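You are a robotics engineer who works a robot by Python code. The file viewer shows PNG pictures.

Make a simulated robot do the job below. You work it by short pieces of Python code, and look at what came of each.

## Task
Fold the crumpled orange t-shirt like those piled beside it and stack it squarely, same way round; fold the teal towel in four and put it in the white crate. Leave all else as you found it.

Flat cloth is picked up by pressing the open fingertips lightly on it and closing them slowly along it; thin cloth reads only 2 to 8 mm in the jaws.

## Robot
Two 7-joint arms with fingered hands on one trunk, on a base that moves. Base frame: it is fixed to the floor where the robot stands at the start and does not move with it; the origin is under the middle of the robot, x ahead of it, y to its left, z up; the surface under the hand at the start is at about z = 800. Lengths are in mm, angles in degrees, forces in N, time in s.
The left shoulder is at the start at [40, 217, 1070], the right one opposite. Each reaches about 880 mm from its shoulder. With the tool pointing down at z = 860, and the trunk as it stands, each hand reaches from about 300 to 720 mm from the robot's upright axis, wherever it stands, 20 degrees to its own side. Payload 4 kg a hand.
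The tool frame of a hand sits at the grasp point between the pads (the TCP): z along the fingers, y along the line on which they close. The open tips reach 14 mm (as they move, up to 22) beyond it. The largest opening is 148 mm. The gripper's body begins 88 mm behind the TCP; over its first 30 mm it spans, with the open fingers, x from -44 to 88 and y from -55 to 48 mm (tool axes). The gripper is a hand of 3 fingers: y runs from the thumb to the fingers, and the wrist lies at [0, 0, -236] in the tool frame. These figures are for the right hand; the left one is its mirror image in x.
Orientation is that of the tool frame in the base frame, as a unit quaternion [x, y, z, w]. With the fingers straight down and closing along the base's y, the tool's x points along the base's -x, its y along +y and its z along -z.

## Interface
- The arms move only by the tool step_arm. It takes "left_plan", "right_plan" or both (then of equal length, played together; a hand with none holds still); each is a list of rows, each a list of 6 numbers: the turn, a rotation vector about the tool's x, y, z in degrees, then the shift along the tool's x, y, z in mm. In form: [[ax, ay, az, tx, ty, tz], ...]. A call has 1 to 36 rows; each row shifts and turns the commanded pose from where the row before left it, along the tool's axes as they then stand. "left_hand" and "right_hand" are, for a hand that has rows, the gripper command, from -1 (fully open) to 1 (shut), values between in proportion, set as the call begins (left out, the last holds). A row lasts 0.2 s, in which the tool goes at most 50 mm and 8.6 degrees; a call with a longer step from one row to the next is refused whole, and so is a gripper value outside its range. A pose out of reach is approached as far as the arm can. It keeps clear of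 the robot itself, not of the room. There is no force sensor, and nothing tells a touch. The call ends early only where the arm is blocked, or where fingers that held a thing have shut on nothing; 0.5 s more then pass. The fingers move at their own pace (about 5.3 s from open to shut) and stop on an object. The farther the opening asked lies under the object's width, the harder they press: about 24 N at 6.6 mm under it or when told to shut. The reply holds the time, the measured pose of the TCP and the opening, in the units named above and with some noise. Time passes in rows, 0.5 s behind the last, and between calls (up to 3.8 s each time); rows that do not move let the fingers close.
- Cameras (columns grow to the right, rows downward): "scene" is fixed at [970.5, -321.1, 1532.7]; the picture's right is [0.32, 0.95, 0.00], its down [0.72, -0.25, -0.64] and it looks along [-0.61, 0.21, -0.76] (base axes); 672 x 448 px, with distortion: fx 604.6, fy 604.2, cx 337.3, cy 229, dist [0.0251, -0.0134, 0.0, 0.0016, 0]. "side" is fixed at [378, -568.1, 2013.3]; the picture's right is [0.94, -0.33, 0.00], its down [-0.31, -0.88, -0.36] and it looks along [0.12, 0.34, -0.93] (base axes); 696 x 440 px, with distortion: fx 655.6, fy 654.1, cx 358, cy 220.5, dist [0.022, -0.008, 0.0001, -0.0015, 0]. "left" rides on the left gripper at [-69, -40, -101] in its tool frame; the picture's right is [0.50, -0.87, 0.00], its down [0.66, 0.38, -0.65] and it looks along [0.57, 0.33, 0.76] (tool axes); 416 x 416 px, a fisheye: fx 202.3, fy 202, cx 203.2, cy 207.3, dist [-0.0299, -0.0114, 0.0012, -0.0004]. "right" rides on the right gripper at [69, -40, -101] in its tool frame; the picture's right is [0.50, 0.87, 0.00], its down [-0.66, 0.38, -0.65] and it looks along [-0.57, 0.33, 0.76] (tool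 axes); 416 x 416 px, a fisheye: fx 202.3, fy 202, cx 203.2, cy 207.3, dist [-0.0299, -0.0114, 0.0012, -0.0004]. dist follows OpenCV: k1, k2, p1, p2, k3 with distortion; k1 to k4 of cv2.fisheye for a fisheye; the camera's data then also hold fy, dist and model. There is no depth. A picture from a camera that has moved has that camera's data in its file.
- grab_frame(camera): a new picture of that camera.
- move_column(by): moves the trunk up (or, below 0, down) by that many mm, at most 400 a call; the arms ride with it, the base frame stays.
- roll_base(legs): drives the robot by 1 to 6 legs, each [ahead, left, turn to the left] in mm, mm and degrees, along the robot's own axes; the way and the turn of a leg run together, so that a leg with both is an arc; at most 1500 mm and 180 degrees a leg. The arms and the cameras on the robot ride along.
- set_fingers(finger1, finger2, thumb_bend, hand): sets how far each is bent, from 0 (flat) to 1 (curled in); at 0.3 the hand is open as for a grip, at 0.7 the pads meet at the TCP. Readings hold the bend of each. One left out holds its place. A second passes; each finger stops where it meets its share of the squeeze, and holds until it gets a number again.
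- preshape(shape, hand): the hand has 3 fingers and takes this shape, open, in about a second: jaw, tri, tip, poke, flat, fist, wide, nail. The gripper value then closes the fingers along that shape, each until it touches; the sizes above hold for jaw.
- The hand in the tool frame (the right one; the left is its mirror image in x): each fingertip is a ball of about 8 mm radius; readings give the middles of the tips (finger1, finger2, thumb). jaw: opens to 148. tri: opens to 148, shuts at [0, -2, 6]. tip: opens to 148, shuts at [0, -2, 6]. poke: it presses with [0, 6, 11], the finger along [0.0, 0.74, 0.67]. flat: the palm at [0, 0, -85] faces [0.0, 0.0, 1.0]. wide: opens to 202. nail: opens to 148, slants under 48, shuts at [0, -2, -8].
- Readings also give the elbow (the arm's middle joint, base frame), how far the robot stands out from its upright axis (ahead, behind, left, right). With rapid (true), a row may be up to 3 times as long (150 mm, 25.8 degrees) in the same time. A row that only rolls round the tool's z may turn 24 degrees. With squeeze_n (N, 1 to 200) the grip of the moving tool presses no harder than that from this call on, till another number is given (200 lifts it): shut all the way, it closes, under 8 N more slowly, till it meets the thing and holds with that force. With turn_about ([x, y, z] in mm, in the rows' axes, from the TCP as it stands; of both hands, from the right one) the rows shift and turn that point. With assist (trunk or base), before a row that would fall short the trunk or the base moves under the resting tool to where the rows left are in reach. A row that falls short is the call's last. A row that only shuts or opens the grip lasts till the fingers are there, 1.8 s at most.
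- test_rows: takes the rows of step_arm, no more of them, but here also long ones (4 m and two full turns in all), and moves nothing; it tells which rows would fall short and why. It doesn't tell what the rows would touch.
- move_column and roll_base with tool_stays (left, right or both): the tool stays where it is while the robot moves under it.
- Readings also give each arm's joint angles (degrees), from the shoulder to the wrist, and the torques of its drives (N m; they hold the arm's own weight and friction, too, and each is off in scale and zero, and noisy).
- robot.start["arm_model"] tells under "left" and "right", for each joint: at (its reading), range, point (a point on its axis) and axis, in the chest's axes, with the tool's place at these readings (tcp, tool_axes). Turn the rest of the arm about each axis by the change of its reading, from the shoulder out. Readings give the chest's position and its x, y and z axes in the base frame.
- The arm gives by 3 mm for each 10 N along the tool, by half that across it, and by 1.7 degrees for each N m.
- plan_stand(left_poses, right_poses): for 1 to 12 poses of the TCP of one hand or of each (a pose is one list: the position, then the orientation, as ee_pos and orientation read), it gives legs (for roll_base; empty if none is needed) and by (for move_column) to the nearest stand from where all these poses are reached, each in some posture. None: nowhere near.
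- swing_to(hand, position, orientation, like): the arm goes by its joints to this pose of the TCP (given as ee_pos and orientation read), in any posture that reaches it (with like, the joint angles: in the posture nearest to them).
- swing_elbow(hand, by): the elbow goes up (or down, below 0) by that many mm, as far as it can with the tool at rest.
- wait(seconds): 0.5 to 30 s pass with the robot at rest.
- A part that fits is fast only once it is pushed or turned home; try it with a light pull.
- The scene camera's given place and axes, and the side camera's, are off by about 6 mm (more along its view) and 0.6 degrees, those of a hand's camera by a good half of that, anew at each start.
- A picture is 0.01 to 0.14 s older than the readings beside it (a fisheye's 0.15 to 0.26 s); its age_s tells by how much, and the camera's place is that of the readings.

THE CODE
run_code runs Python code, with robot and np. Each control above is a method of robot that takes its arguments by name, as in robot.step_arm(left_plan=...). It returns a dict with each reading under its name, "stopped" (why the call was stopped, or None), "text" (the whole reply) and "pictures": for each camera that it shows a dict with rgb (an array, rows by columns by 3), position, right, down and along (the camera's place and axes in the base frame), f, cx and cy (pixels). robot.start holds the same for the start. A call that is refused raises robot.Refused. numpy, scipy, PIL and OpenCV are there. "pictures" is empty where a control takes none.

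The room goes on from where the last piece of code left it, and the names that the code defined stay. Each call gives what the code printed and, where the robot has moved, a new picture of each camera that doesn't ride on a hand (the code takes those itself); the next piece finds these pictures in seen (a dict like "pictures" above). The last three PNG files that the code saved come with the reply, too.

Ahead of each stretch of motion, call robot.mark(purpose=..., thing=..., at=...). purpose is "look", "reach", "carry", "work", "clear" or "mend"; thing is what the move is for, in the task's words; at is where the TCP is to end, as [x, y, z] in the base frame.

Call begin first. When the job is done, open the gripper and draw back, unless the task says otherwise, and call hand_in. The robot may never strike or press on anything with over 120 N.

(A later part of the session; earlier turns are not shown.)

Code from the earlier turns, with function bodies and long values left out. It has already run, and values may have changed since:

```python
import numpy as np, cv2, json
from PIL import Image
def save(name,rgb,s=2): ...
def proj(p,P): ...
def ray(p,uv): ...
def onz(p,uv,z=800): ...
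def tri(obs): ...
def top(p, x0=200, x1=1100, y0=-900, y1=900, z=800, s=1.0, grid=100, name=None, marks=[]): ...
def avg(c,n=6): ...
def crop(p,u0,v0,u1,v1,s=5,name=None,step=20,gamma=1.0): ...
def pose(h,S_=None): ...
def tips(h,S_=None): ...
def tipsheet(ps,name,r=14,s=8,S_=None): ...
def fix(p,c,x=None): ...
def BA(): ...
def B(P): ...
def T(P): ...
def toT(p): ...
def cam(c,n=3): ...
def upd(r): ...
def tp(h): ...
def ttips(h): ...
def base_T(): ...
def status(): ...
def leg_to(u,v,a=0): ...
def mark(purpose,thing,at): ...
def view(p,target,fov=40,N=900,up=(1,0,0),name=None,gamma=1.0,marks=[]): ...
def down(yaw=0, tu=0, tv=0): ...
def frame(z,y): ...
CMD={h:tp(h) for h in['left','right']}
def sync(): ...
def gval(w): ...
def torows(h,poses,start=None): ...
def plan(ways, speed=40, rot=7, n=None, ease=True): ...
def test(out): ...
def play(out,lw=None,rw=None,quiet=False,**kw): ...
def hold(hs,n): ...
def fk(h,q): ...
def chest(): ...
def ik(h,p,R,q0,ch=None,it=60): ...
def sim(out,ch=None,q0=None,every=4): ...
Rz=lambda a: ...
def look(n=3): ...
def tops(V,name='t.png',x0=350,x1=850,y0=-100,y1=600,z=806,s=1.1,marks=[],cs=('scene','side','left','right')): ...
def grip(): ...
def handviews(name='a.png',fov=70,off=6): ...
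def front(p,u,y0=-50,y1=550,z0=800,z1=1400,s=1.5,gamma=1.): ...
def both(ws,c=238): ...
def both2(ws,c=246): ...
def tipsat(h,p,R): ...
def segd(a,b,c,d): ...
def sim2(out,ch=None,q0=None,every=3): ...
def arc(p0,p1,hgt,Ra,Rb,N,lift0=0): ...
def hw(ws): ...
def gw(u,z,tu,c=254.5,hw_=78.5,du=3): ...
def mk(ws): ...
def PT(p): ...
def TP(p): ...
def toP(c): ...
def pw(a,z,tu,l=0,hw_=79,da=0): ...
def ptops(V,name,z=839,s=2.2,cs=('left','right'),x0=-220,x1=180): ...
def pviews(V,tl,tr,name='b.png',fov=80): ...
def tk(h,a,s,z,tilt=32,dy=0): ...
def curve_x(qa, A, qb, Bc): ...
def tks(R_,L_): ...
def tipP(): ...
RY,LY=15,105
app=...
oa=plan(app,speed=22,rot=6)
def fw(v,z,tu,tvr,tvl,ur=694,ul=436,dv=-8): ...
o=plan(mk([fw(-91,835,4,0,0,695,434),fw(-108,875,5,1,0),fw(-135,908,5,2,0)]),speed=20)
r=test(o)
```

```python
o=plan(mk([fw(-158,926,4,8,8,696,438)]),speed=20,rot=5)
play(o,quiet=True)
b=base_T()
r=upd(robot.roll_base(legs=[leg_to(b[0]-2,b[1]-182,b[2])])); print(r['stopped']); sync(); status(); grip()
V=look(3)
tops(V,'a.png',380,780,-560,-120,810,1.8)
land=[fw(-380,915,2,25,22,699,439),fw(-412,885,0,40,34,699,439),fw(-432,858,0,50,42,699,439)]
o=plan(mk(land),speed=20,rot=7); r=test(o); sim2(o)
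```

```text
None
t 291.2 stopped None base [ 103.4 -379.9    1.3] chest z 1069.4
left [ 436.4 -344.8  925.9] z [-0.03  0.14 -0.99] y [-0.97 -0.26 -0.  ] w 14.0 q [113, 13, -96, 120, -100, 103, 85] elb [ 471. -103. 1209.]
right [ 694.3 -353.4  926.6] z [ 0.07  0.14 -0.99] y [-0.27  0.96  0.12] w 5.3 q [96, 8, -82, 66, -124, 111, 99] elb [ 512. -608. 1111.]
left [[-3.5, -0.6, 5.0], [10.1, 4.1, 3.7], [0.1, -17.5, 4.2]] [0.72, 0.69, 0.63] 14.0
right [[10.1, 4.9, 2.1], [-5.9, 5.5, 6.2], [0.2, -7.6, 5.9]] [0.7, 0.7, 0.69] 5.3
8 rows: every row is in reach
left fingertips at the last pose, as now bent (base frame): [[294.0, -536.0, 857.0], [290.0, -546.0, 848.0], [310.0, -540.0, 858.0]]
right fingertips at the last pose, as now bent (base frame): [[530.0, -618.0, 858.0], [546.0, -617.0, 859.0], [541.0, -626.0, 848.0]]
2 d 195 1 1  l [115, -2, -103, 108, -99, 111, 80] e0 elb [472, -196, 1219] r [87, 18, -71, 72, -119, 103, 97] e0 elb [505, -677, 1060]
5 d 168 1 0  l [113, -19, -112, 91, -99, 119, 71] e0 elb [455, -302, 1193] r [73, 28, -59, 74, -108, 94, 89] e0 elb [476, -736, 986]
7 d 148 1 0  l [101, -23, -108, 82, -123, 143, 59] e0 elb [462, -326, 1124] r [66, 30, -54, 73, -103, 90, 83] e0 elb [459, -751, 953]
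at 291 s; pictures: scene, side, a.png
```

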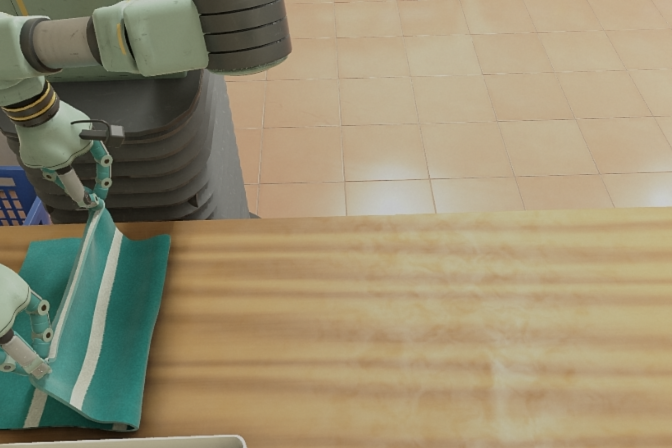

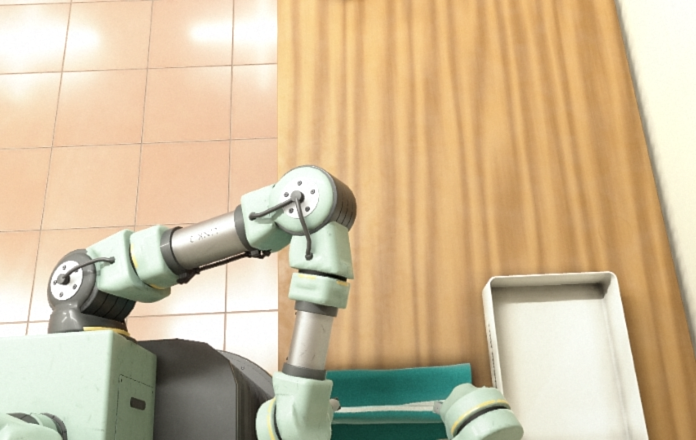

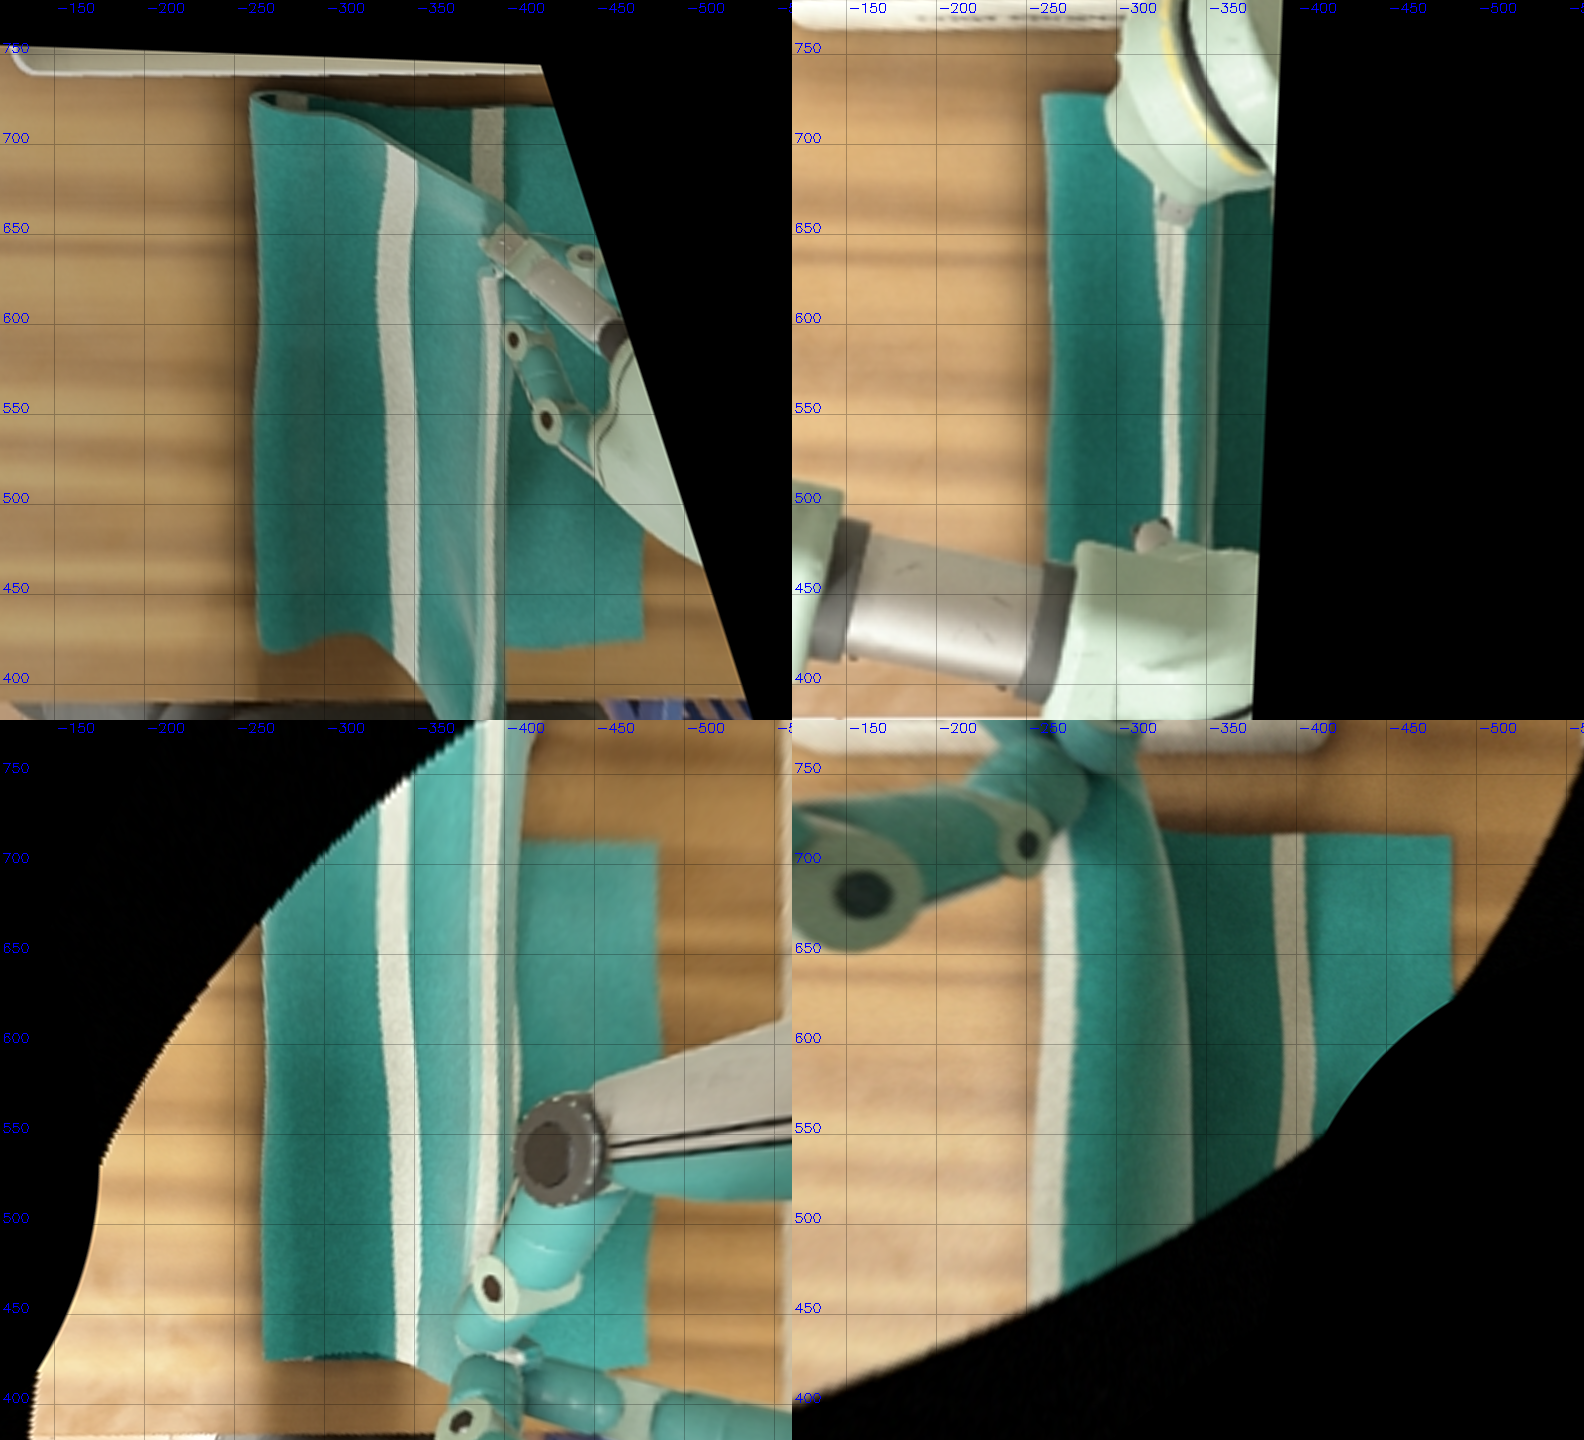

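```python
land=[fw(-380,914,2,23,20,697,439),fw(-412,886,0,37,30,698,440),fw(-433,858,0,45,36,698,440)]
o=plan(mk(land),speed=20,rot=7); r=test(o); sim2(o)
if 'every row is in reach' in r['text']:
    play(o); grip()
    V=look(3)
    tops(V,'a.png',380,780,-560,-200,812,2)
    handviews('b.png',100)
```

```text
8 rows: every row is in reach
left fingertips at the last pose, as now bent (base frame): [[295.0, -537.0, 856.0], [290.0, -548.0, 849.0], [311.0, -542.0, 857.0]]
right fingertips at the last pose, as now bent (base frame): [[528.0, -619.0, 858.0], [545.0, -617.0, 859.0], [540.0, -627.0, 848.0]]
2 d 195 1 1  l [115, -1, -103, 108, -99, 110, 80] e0 elb [473, -195, 1216] r [87, 19, -72, 72, -119, 104, 97] e0 elb [505, -679, 1060]
5 d 178 1 0  l [113, -16, -110, 94, -99, 116, 74] e0 elb [461, -286, 1193] r [74, 27, -61, 75, -110, 95, 90] e0 elb [479, -734, 994]
7 d 162 1 0  l [110, -22, -114, 87, -102, 120, 71] e0 elb [455, -320, 1170] r [69, 30, -57, 74, -106, 91, 85] e0 elb [464, -749, 966]
t 294.0 stopped None base [ 103.4 -379.8    1.4] chest z 1069.4
left [ 440.3 -433.3  858.2] z [-0.03  0.59 -0.81] y [-0.97 -0.22 -0.13] w 13.8 q [112, -22, -114, 88, -99, 117, 72] elb [ 450. -322. 1180.]
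right [ 698.3 -439.3  857.6] z [ 0.    0.71 -0.71] y [-0.26  0.69  0.68] w 5.3 q [69, 30, -58, 76, -106, 90, 87] elb [ 463. -751.  968.]
left err [ 0.3 -0.3  0.2] 0.3
right err [ 0.3  1.7 -0.4] 0.2
left [[-2.0, -2.3, 5.0], [10.1, 4.1, 3.7], [0.1, -17.5, 4.2]] [0.72, 0.7, 0.63] 13.8
right [[10.1, 4.9, 2.1], [-4.7, 5.8, 6.0], [-0.5, -7.6, 5.5]] [0.7, 0.7, 0.69] 5.3
at 294 s; pictures: scene, side, a.png, b.png
```

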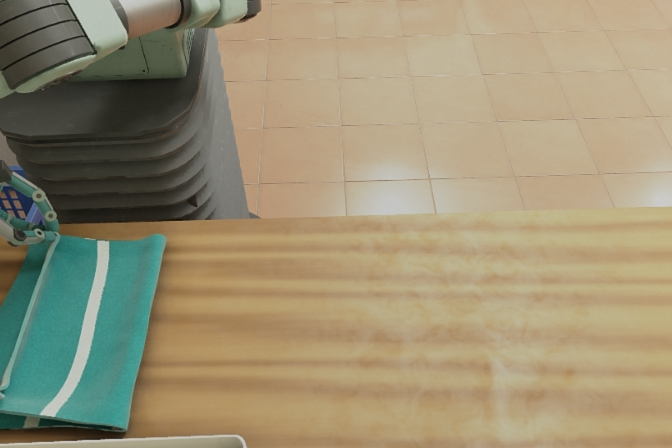

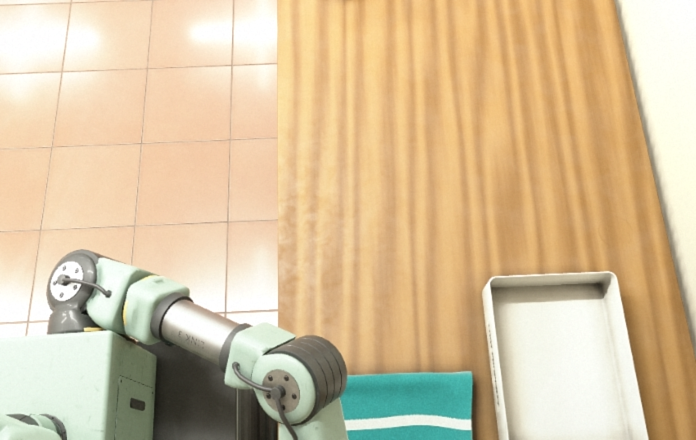

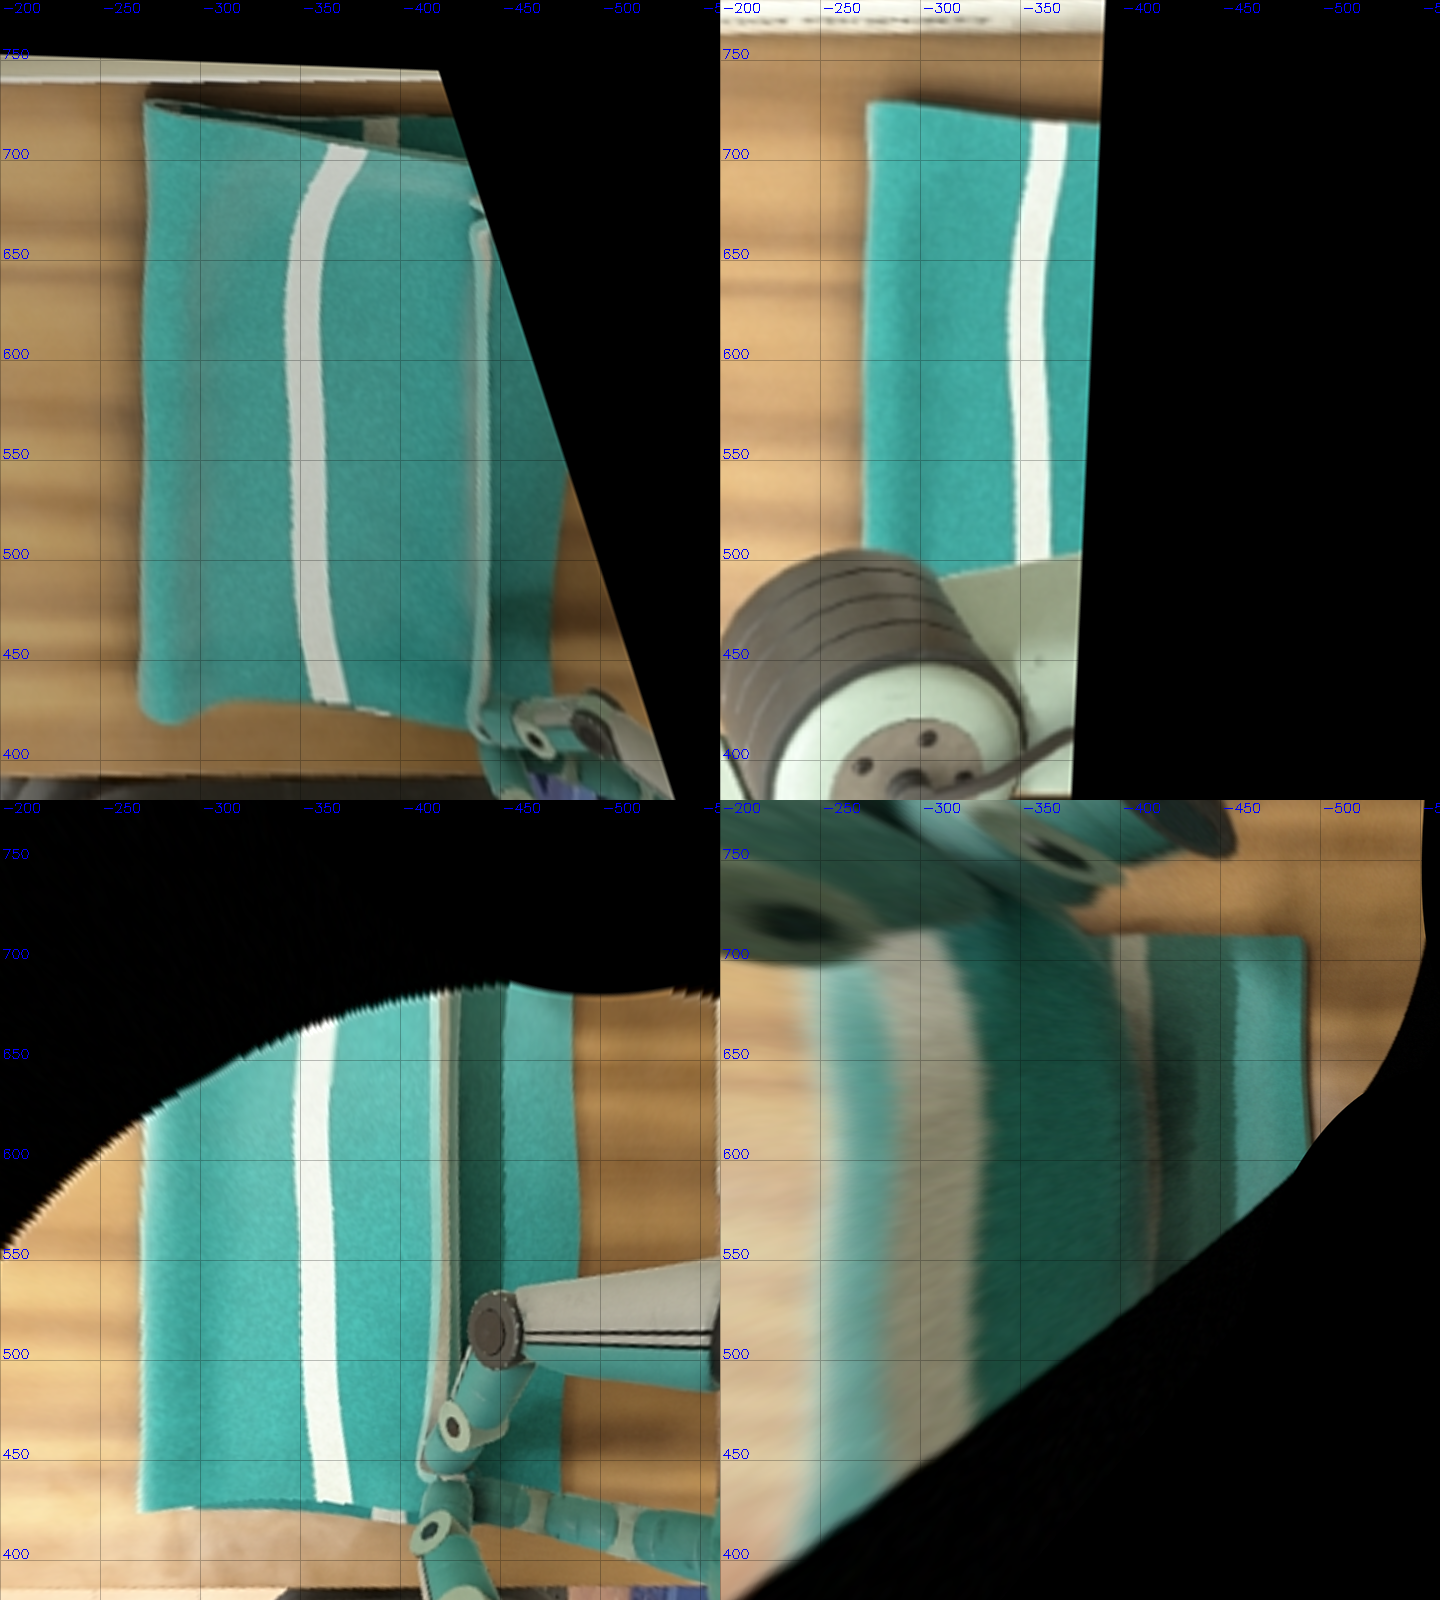

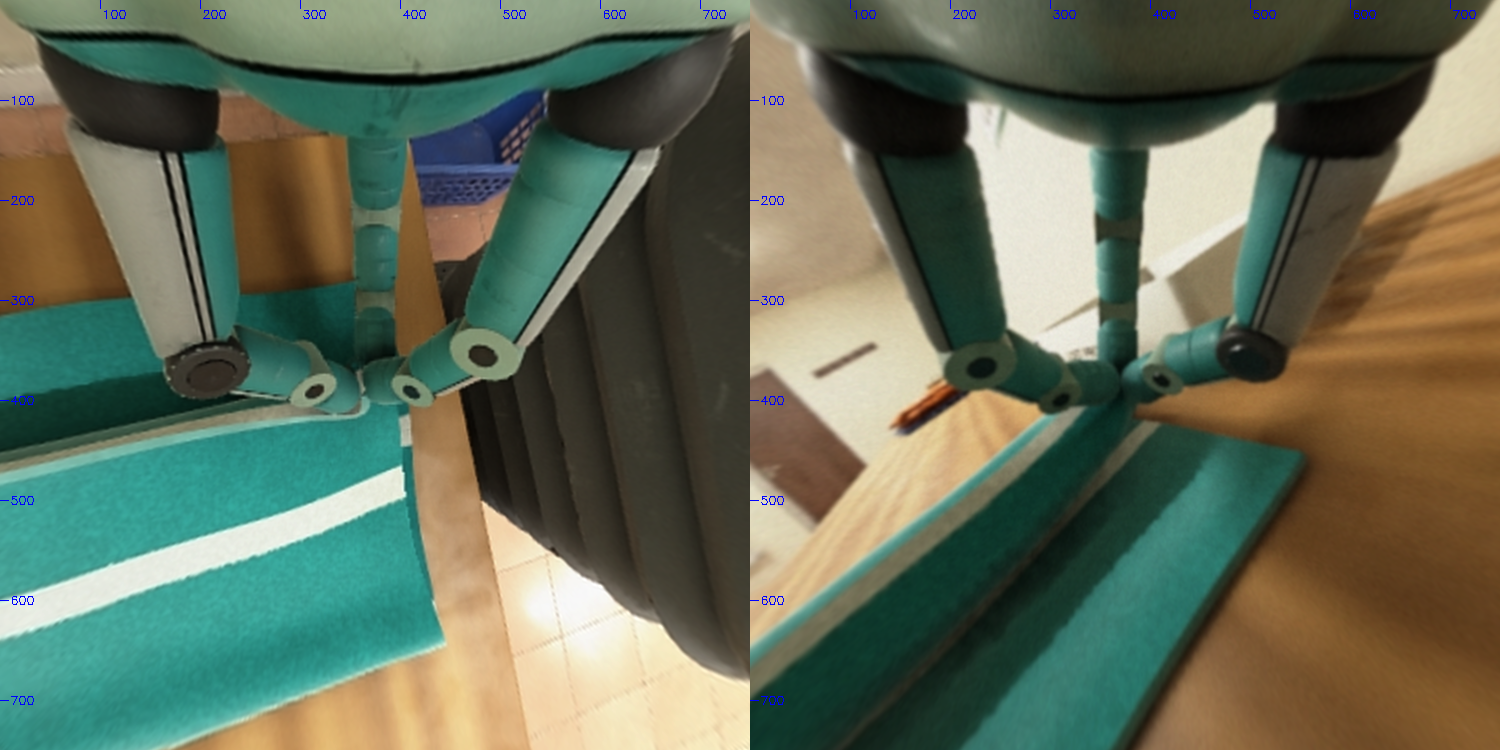

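```python
def P2(r_,l_): return {'right':r_,'left':l_}
o=plan(mk([P2(([698,-454,852],down(RY,0,45)),([437,-442,849],down(LY,-2,35)))]),speed=10)
r=test(o); play(o,quiet=True)
mark('clear','teal towel',[690,-500,890])
play(hold(['left','right'],2),lw=28,rw=24,quiet=True)
o=plan(mk([P2(([698,-474,856],down(RY,0,41)),([437,-462,853],down(LY,-2,29))),P2(([698,-492,885],down(RY+5,0,28)),([440,-474,885],down(LY,0,16)))]),speed=16,rot=6)
r=test(o)
if 'every row is in reach' in r['text']:
    play(o,quiet=True)
    mark('reach','teal towel',[711,-293,816])
    o=plan({'right':[([698,-486,910],down(26,2,12)),([699,-478,895],down(30,3,4)),([699,-474,870],down(30,3,0))],
            'left':[([490,-390,925],down(118,0,4)),([640,-300,915],down(140,4,0)),([704,-293,870],down(150,5,0))]},speed=34,rot=7)
    r=test(o); sim2(o,every=1)
    V=look(3)
    tops(V,'a.png',380,780,-560,-200,808,2)
```

```text
3 rows: every row is in reach
left fingertips at the last pose, as now bent (base frame): [[291.0, -545.0, 847.0], [285.0, -556.0, 840.0], [305.0, -549.0, 848.0]]
right fingertips at the last pose, as now bent (base frame): [[525.0, -631.0, 852.0], [540.0, -630.0, 853.0], [536.0, -640.0, 843.0]]
5 rows: every row is in reach
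left fingertips at the last pose, as now bent (base frame): [[271.0, -560.0, 884.0], [270.0, -598.0, 873.0], [304.0, -581.0, 881.0]]
right fingertips at the last pose, as now bent (base frame): [[506.0, -662.0, 881.0], [541.0, -662.0, 887.0], [525.0, -689.0, 871.0]]
12 rows: every row is in reach
left fingertips at the last pose, as now bent (base frame): [[566.0, -479.0, 862.0], [592.0, -508.0, 865.0], [603.0, -471.0, 865.0]]
right fingertips at the last pose, as now bent (base frame): [[511.0, -651.0, 863.0], [545.0, -643.0, 864.0], [534.0, -676.0, 864.0]]
0 d 212 2 0  l [111, -10, -101, 98, -101, 105, 85] e0 elb [473, -248, 1193] r [83, 31, -71, 75, -114, 104, 81] e0 elb [478, -754, 1042]
1 d 228 2 1  l [112, -2, -100, 103, -101, 104, 88] e0 elb [478, -202, 1201] r [87, 29, -74, 75, -117, 107, 80] e0 elb [483, -744, 1061]
2 d 233 2 1  l [112, 4, -98, 106, -101, 102, 89] e0 elb [479, -158, 1203] r [90, 27, -77, 75, -119, 109, 79] e0 elb [488, -733, 1078]
3 d 227 2 2  l [111, 10, -98, 107, -102, 101, 91] e0 elb [479, -124, 1199] r [92, 26, -80, 75, -121, 111, 79] e0 elb [491, -723, 1088]
4 d 216 2 2  l [111, 14, -100, 106, -103, 100, 90] e0 elb [476, -101, 1196] r [93, 25, -81, 74, -122, 111, 78] e0 elb [493, -718, 1091]
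5 d 207 2 2  l [111, 17, -101, 103, -104, 100, 89] e0 elb [474, -82, 1192] r [93, 24, -82, 74, -122, 111, 78] e0 elb [494, -713, 1094]
6 d 199 2 2  l [110, 19, -102, 99, -105, 99, 87] e0 elb [472, -69, 1187] r [94, 24, -83, 74, -123, 112, 78] e0 elb [496, -709, 1095]
7 d 194 2 2  l [109, 20, -103, 94, -105, 99, 85] e0 elb [472, -63, 1181] r [94, 23, -84, 74, -124, 112, 77] e0 elb [497, -704, 1096]
8 d 189 2 2  l [108, 19, -104, 88, -106, 98, 84] e0 elb [475, -64, 1175] r [94, 22, -86, 74, -125, 112, 77] e0 elb [499, -699, 1096]
9 d 184 2 2  l [106, 18, -105, 82, -106, 97, 84] e0 elb [480, -73, 1164] r [94, 21, -87, 74, -125, 112, 78] e0 elb [500, -693, 1095]
10 d 182 2 2  l [103, 16, -105, 75, -107, 95, 84] e0 elb [488, -85, 1146] r [93, 20, -88, 74, -127, 112, 78] e0 elb [502, -687, 1091]
11 d 181 2 2  l [102, 15, -106, 71, -107, 94, 85] e0 elb [491, -92, 1136] r [93, 20, -88, 73, -127, 112, 79] e0 elb [503, -684, 1088]
at 299 s; pictures: scene, side, a.png
```

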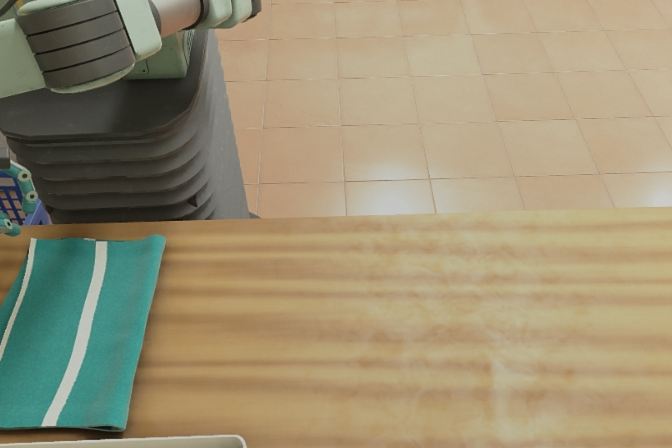

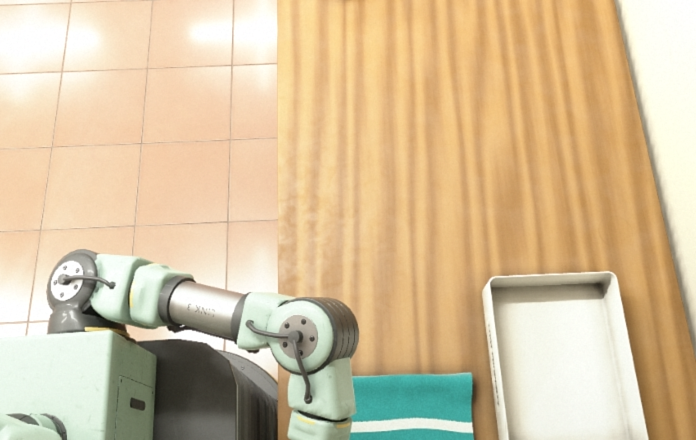

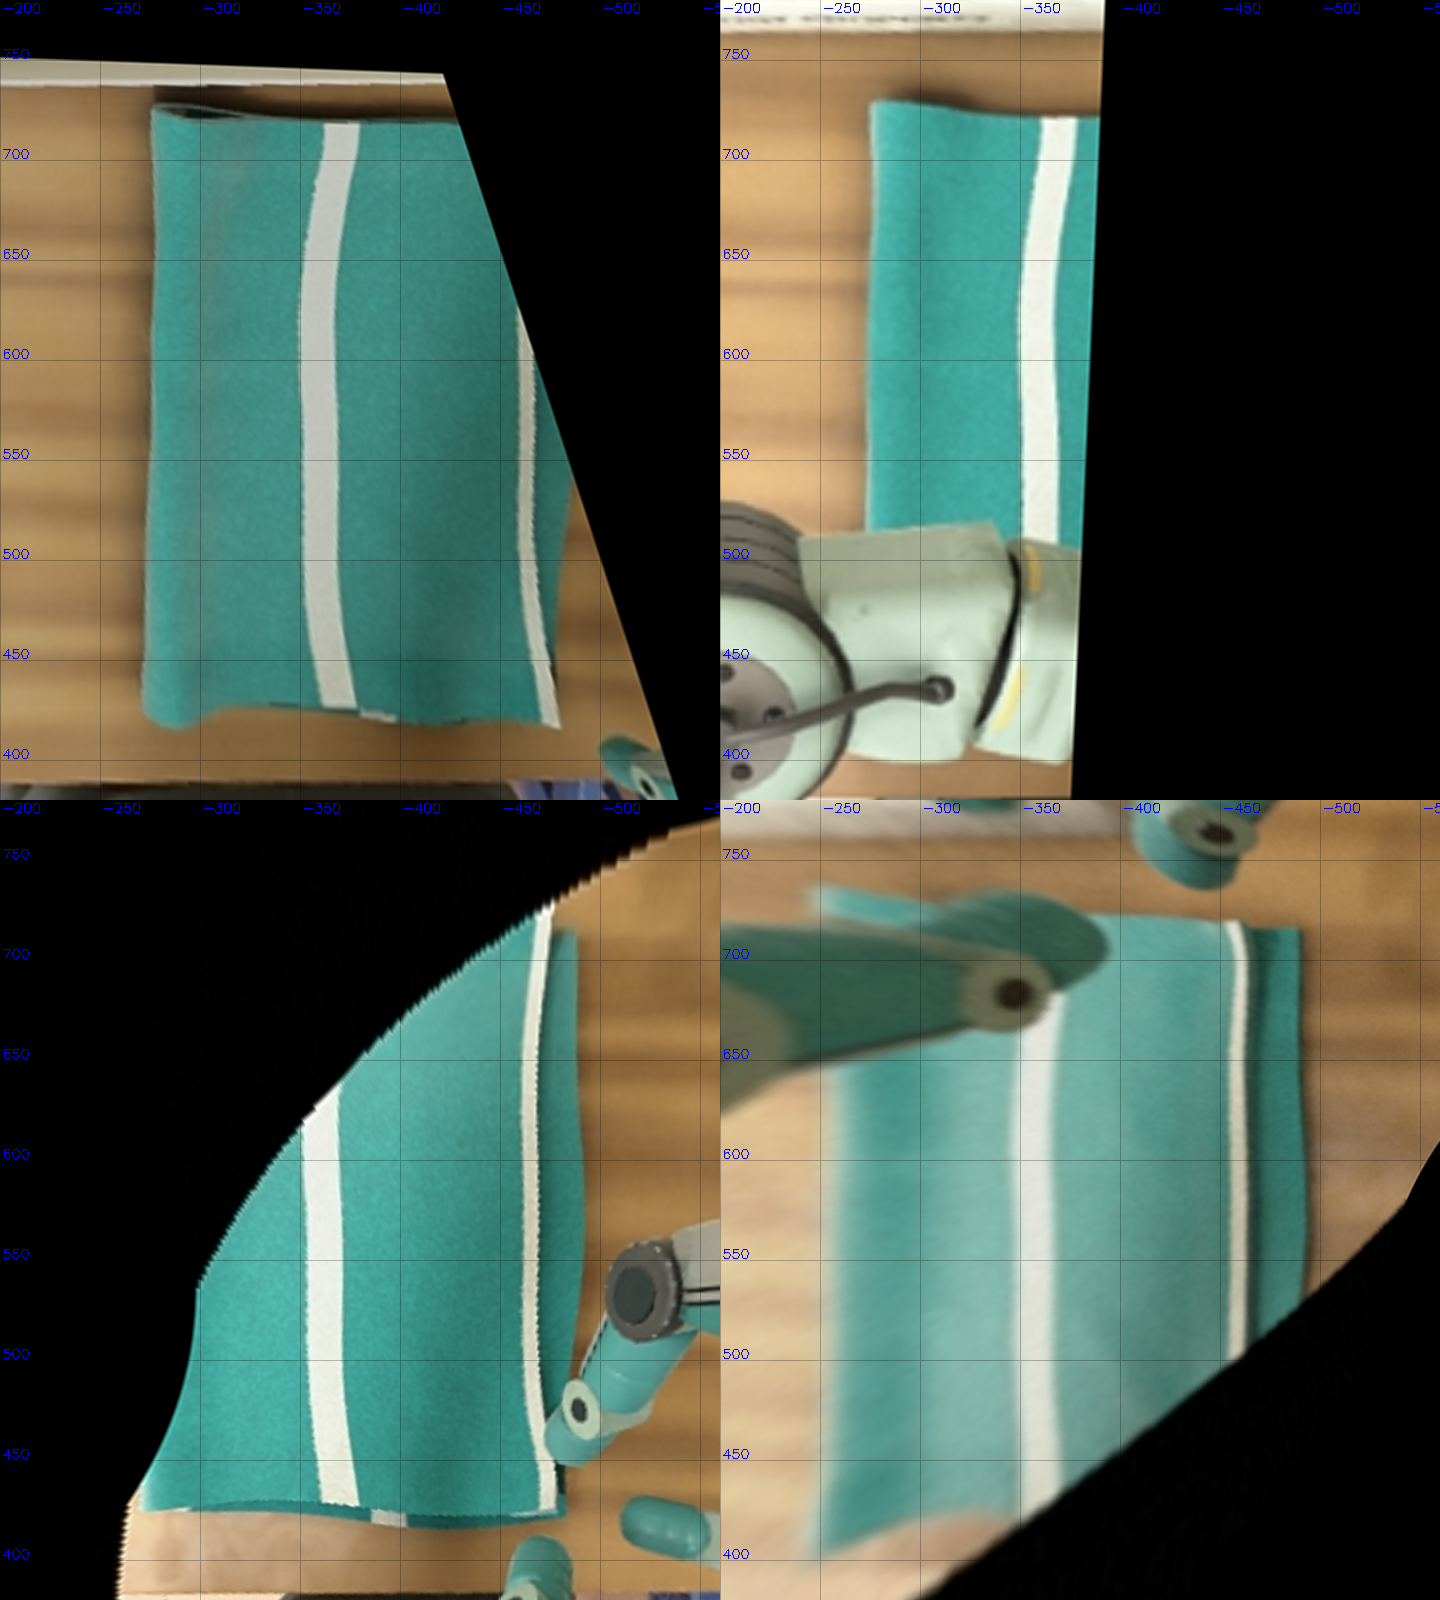

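```python
RY,LY=30,150
o=plan({'right':[([698,-486,905],down(25,2,14)),([698,-472,890],down(29,3,4)),([699,-464,855],down(RY,3,0)),([699,-464,824],down(RY,3,0)),([699,-464,815.5],down(RY,3,0))],
        'left':[([490,-390,922],down(118,0,4)),([650,-300,905],down(142,4,0)),([707,-291,858],down(LY,4,0)),([709,-291,824],down(LY,3,0)),([709,-291,815.5],down(LY,3,0))]},speed=30,rot=7)
r=test(o); sim2(o)
if 'every row is in reach' in r['text']:
    play(o,lw=32,rw=32); grip(); print(ttips('left').round(1),ttips('right').round(1))
    handviews('b.png',80)
```

```text
15 rows: every row is in reach
left fingertips at the last pose, as now bent (base frame): [[571.0, -479.0, 808.0], [597.0, -507.0, 810.0], [608.0, -471.0, 810.0]]
right fingertips at the last pose, as now bent (base frame): [[514.0, -641.0, 808.0], [548.0, -634.0, 810.0], [537.0, -667.0, 810.0]]
2 d 236 2 1  l [112, 3, -99, 105, -101, 102, 89] e0 elb [480, -169, 1202] r [88, 29, -75, 75, -118, 107, 80] e0 elb [485, -740, 1067]
5 d 210 2 2  l [111, 15, -100, 105, -104, 100, 90] e0 elb [476, -95, 1193] r [92, 25, -80, 75, -122, 110, 80] e0 elb [493, -720, 1085]
8 d 185 2 2  l [109, 19, -104, 92, -106, 98, 86] e0 elb [475, -67, 1177] r [93, 23, -84, 74, -124, 111, 79] e0 elb [498, -704, 1092]
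11 d 174 2 2  l [103, 16, -106, 73, -106, 96, 82] e0 elb [488, -87, 1146] r [93, 19, -87, 73, -126, 111, 79] e0 elb [503, -683, 1087]
14 d 173 2 2  l [96, 13, -107, 66, -108, 91, 83] e0 elb [498, -101, 1100] r [87, 18, -88, 73, -129, 107, 82] e0 elb [505, -677, 1053]
t 302.3 stopped None base [ 103.3 -379.8    1.4] chest z 1069.6
left [ 707.7 -289.8  819.6] z [ 0.05 -0.   -1.  ] y [-0.5  -0.87 -0.02] w 31.5 q [97, 14, -106, 68, -108, 92, 84] elb [ 496.  -95. 1104.]
right [ 697.9 -460.4  819.3] z [ 0.05  0.   -1.  ] y [-0.5   0.87 -0.02] w 33.6 q [88, 19, -89, 74, -129, 107, 82] elb [ 504. -677. 1058.]
right err [-1.1  3.6  3.8] 0.3
left err [-1.3  1.2  4.1] 0.1
left [[-19.5, 12.0, 4.7], [21.3, 12.1, 5.9], [-0.2, -24.4, 5.8]] [0.62, 0.62, 0.62] 31.5
right [[19.9, 12.0, 5.1], [-21.1, 11.9, 5.2], [0.0, -24.5, 5.5]] [0.62, 0.62, 0.61] 33.6
[[ 685.1 -290.5  813.7]
 [ 720.4 -310.9  814.4]
 [ 720.  -268.6  814.4]] [[ 675.  -460.   813. ]
 [ 710.5 -439.5  814.8]
 [ 710.5 -481.6  814.3]]
at 302 s; pictures: scene, side, b.png
```

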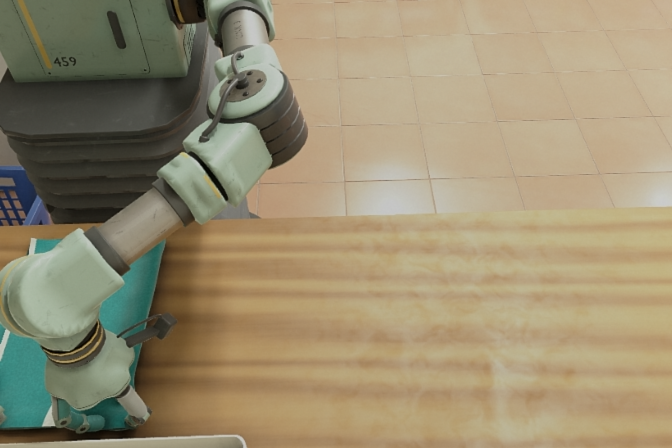

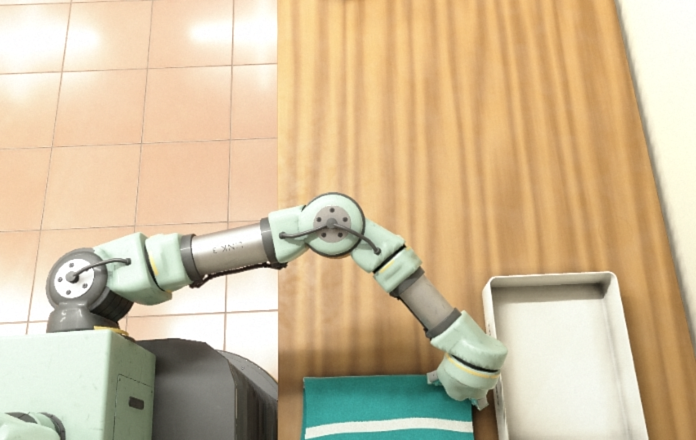

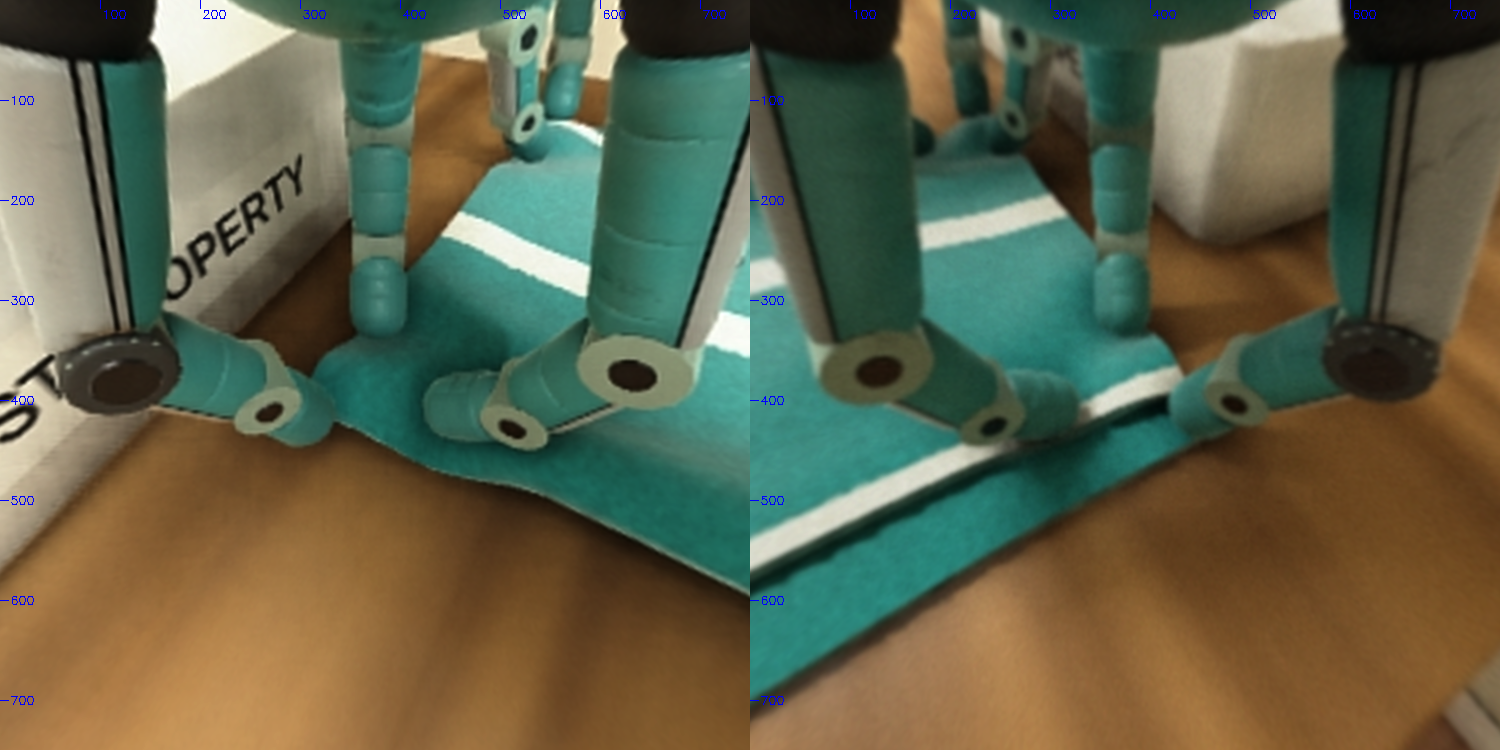

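```python
play(hold(['left','right'],2),lw=0,rw=0); grip()
handviews('c.png',80)
def sw(u,z,tu,du=5,vr=-459,vl=-294): return {'right':([u-du,vr,z],down(RY,tu,0)),'left':([u+du,vl,z],down(LY,tu,0))}
mark('work','teal towel',[470,-378,835])
o=plan(mk([sw(702,835,3,5,-461,-293),sw(686,868,3),sw(660,893,3)]),speed=20)
r=test(o)
if 'every row is in reach' in r['text']:
    play(o); grip()
    handviews('b.png',100)
    V=look(3)
    tops(V,'a.png',380,780,-560,-200,808,2)
```

```text
t 304.6 stopped None base [ 103.4 -379.8    1.4] chest z 1069.4
left [ 709.1 -290.3  818.3] z [ 0.06 -0.   -1.  ] y [-0.5  -0.87 -0.02] w 4.4 q [96, 14, -106, 68, -109, 92, 84] elb [ 496.  -94. 1103.]
right [ 699.1 -459.1  817.8] z [ 0.06  0.   -1.  ] y [-0.5   0.86 -0.03] w 4.6 q [88, 18, -89, 74, -129, 107, 83] elb [ 505. -676. 1058.]
left err [0.1 0.7 2.8] 0.3
right err [0.1 4.9 2.3] 0.3
left [[-5.9, 5.6, 2.6], [13.4, 9.8, 4.7], [-0.1, -1.2, 5.2]] [0.71, 0.66, 0.7] 4.4
right [[8.3, 7.9, 3.5], [-10.0, 10.8, 3.8], [0.1, -1.6, 5.3]] [0.7, 0.67, 0.7] 4.6
6 rows: every row is in reach
left fingertips at the last pose, as now bent (base frame): [[541.0, -475.0, 891.0], [551.0, -492.0, 888.0], [550.0, -475.0, 888.0]]
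right fingertips at the last pose, as now bent (base frame): [[482.0, -624.0, 889.0], [500.0, -617.0, 889.0], [492.0, -630.0, 888.0]]
t 307.1 stopped None base [ 103.4 -379.8    1.4] chest z 1069.5
left [ 664.7 -293.1  893.2] z [ 0.05  0.   -1.  ] y [-0.5  -0.87 -0.03] w 4.1 q [105, 18, -104, 82, -107, 98, 90] elb [ 480.  -69. 1157.]
right [ 654.5 -457.   892.6] z [ 0.05 -0.   -1.  ] y [-0.5   0.87 -0.03] w 4.4 q [95, 22, -86, 87, -128, 116, 87] elb [ 498. -697. 1101.]
left err [-0.3  0.9  0.2] 0.1
right err [-0.5  2.  -0.4] 0.2
left [[-5.9, 5.6, 2.6], [13.3, 8.9, 5.3], [-0.1, -1.2, 5.2]] [0.71, 0.67, 0.7] 4.1
right [[8.3, 7.9, 3.5], [-10.5, 9.1, 4.2], [0.1, -1.6, 5.3]] [0.7, 0.68, 0.7] 4.4
at 307 s; pictures: scene, side, c.png, b.png, a.png
```

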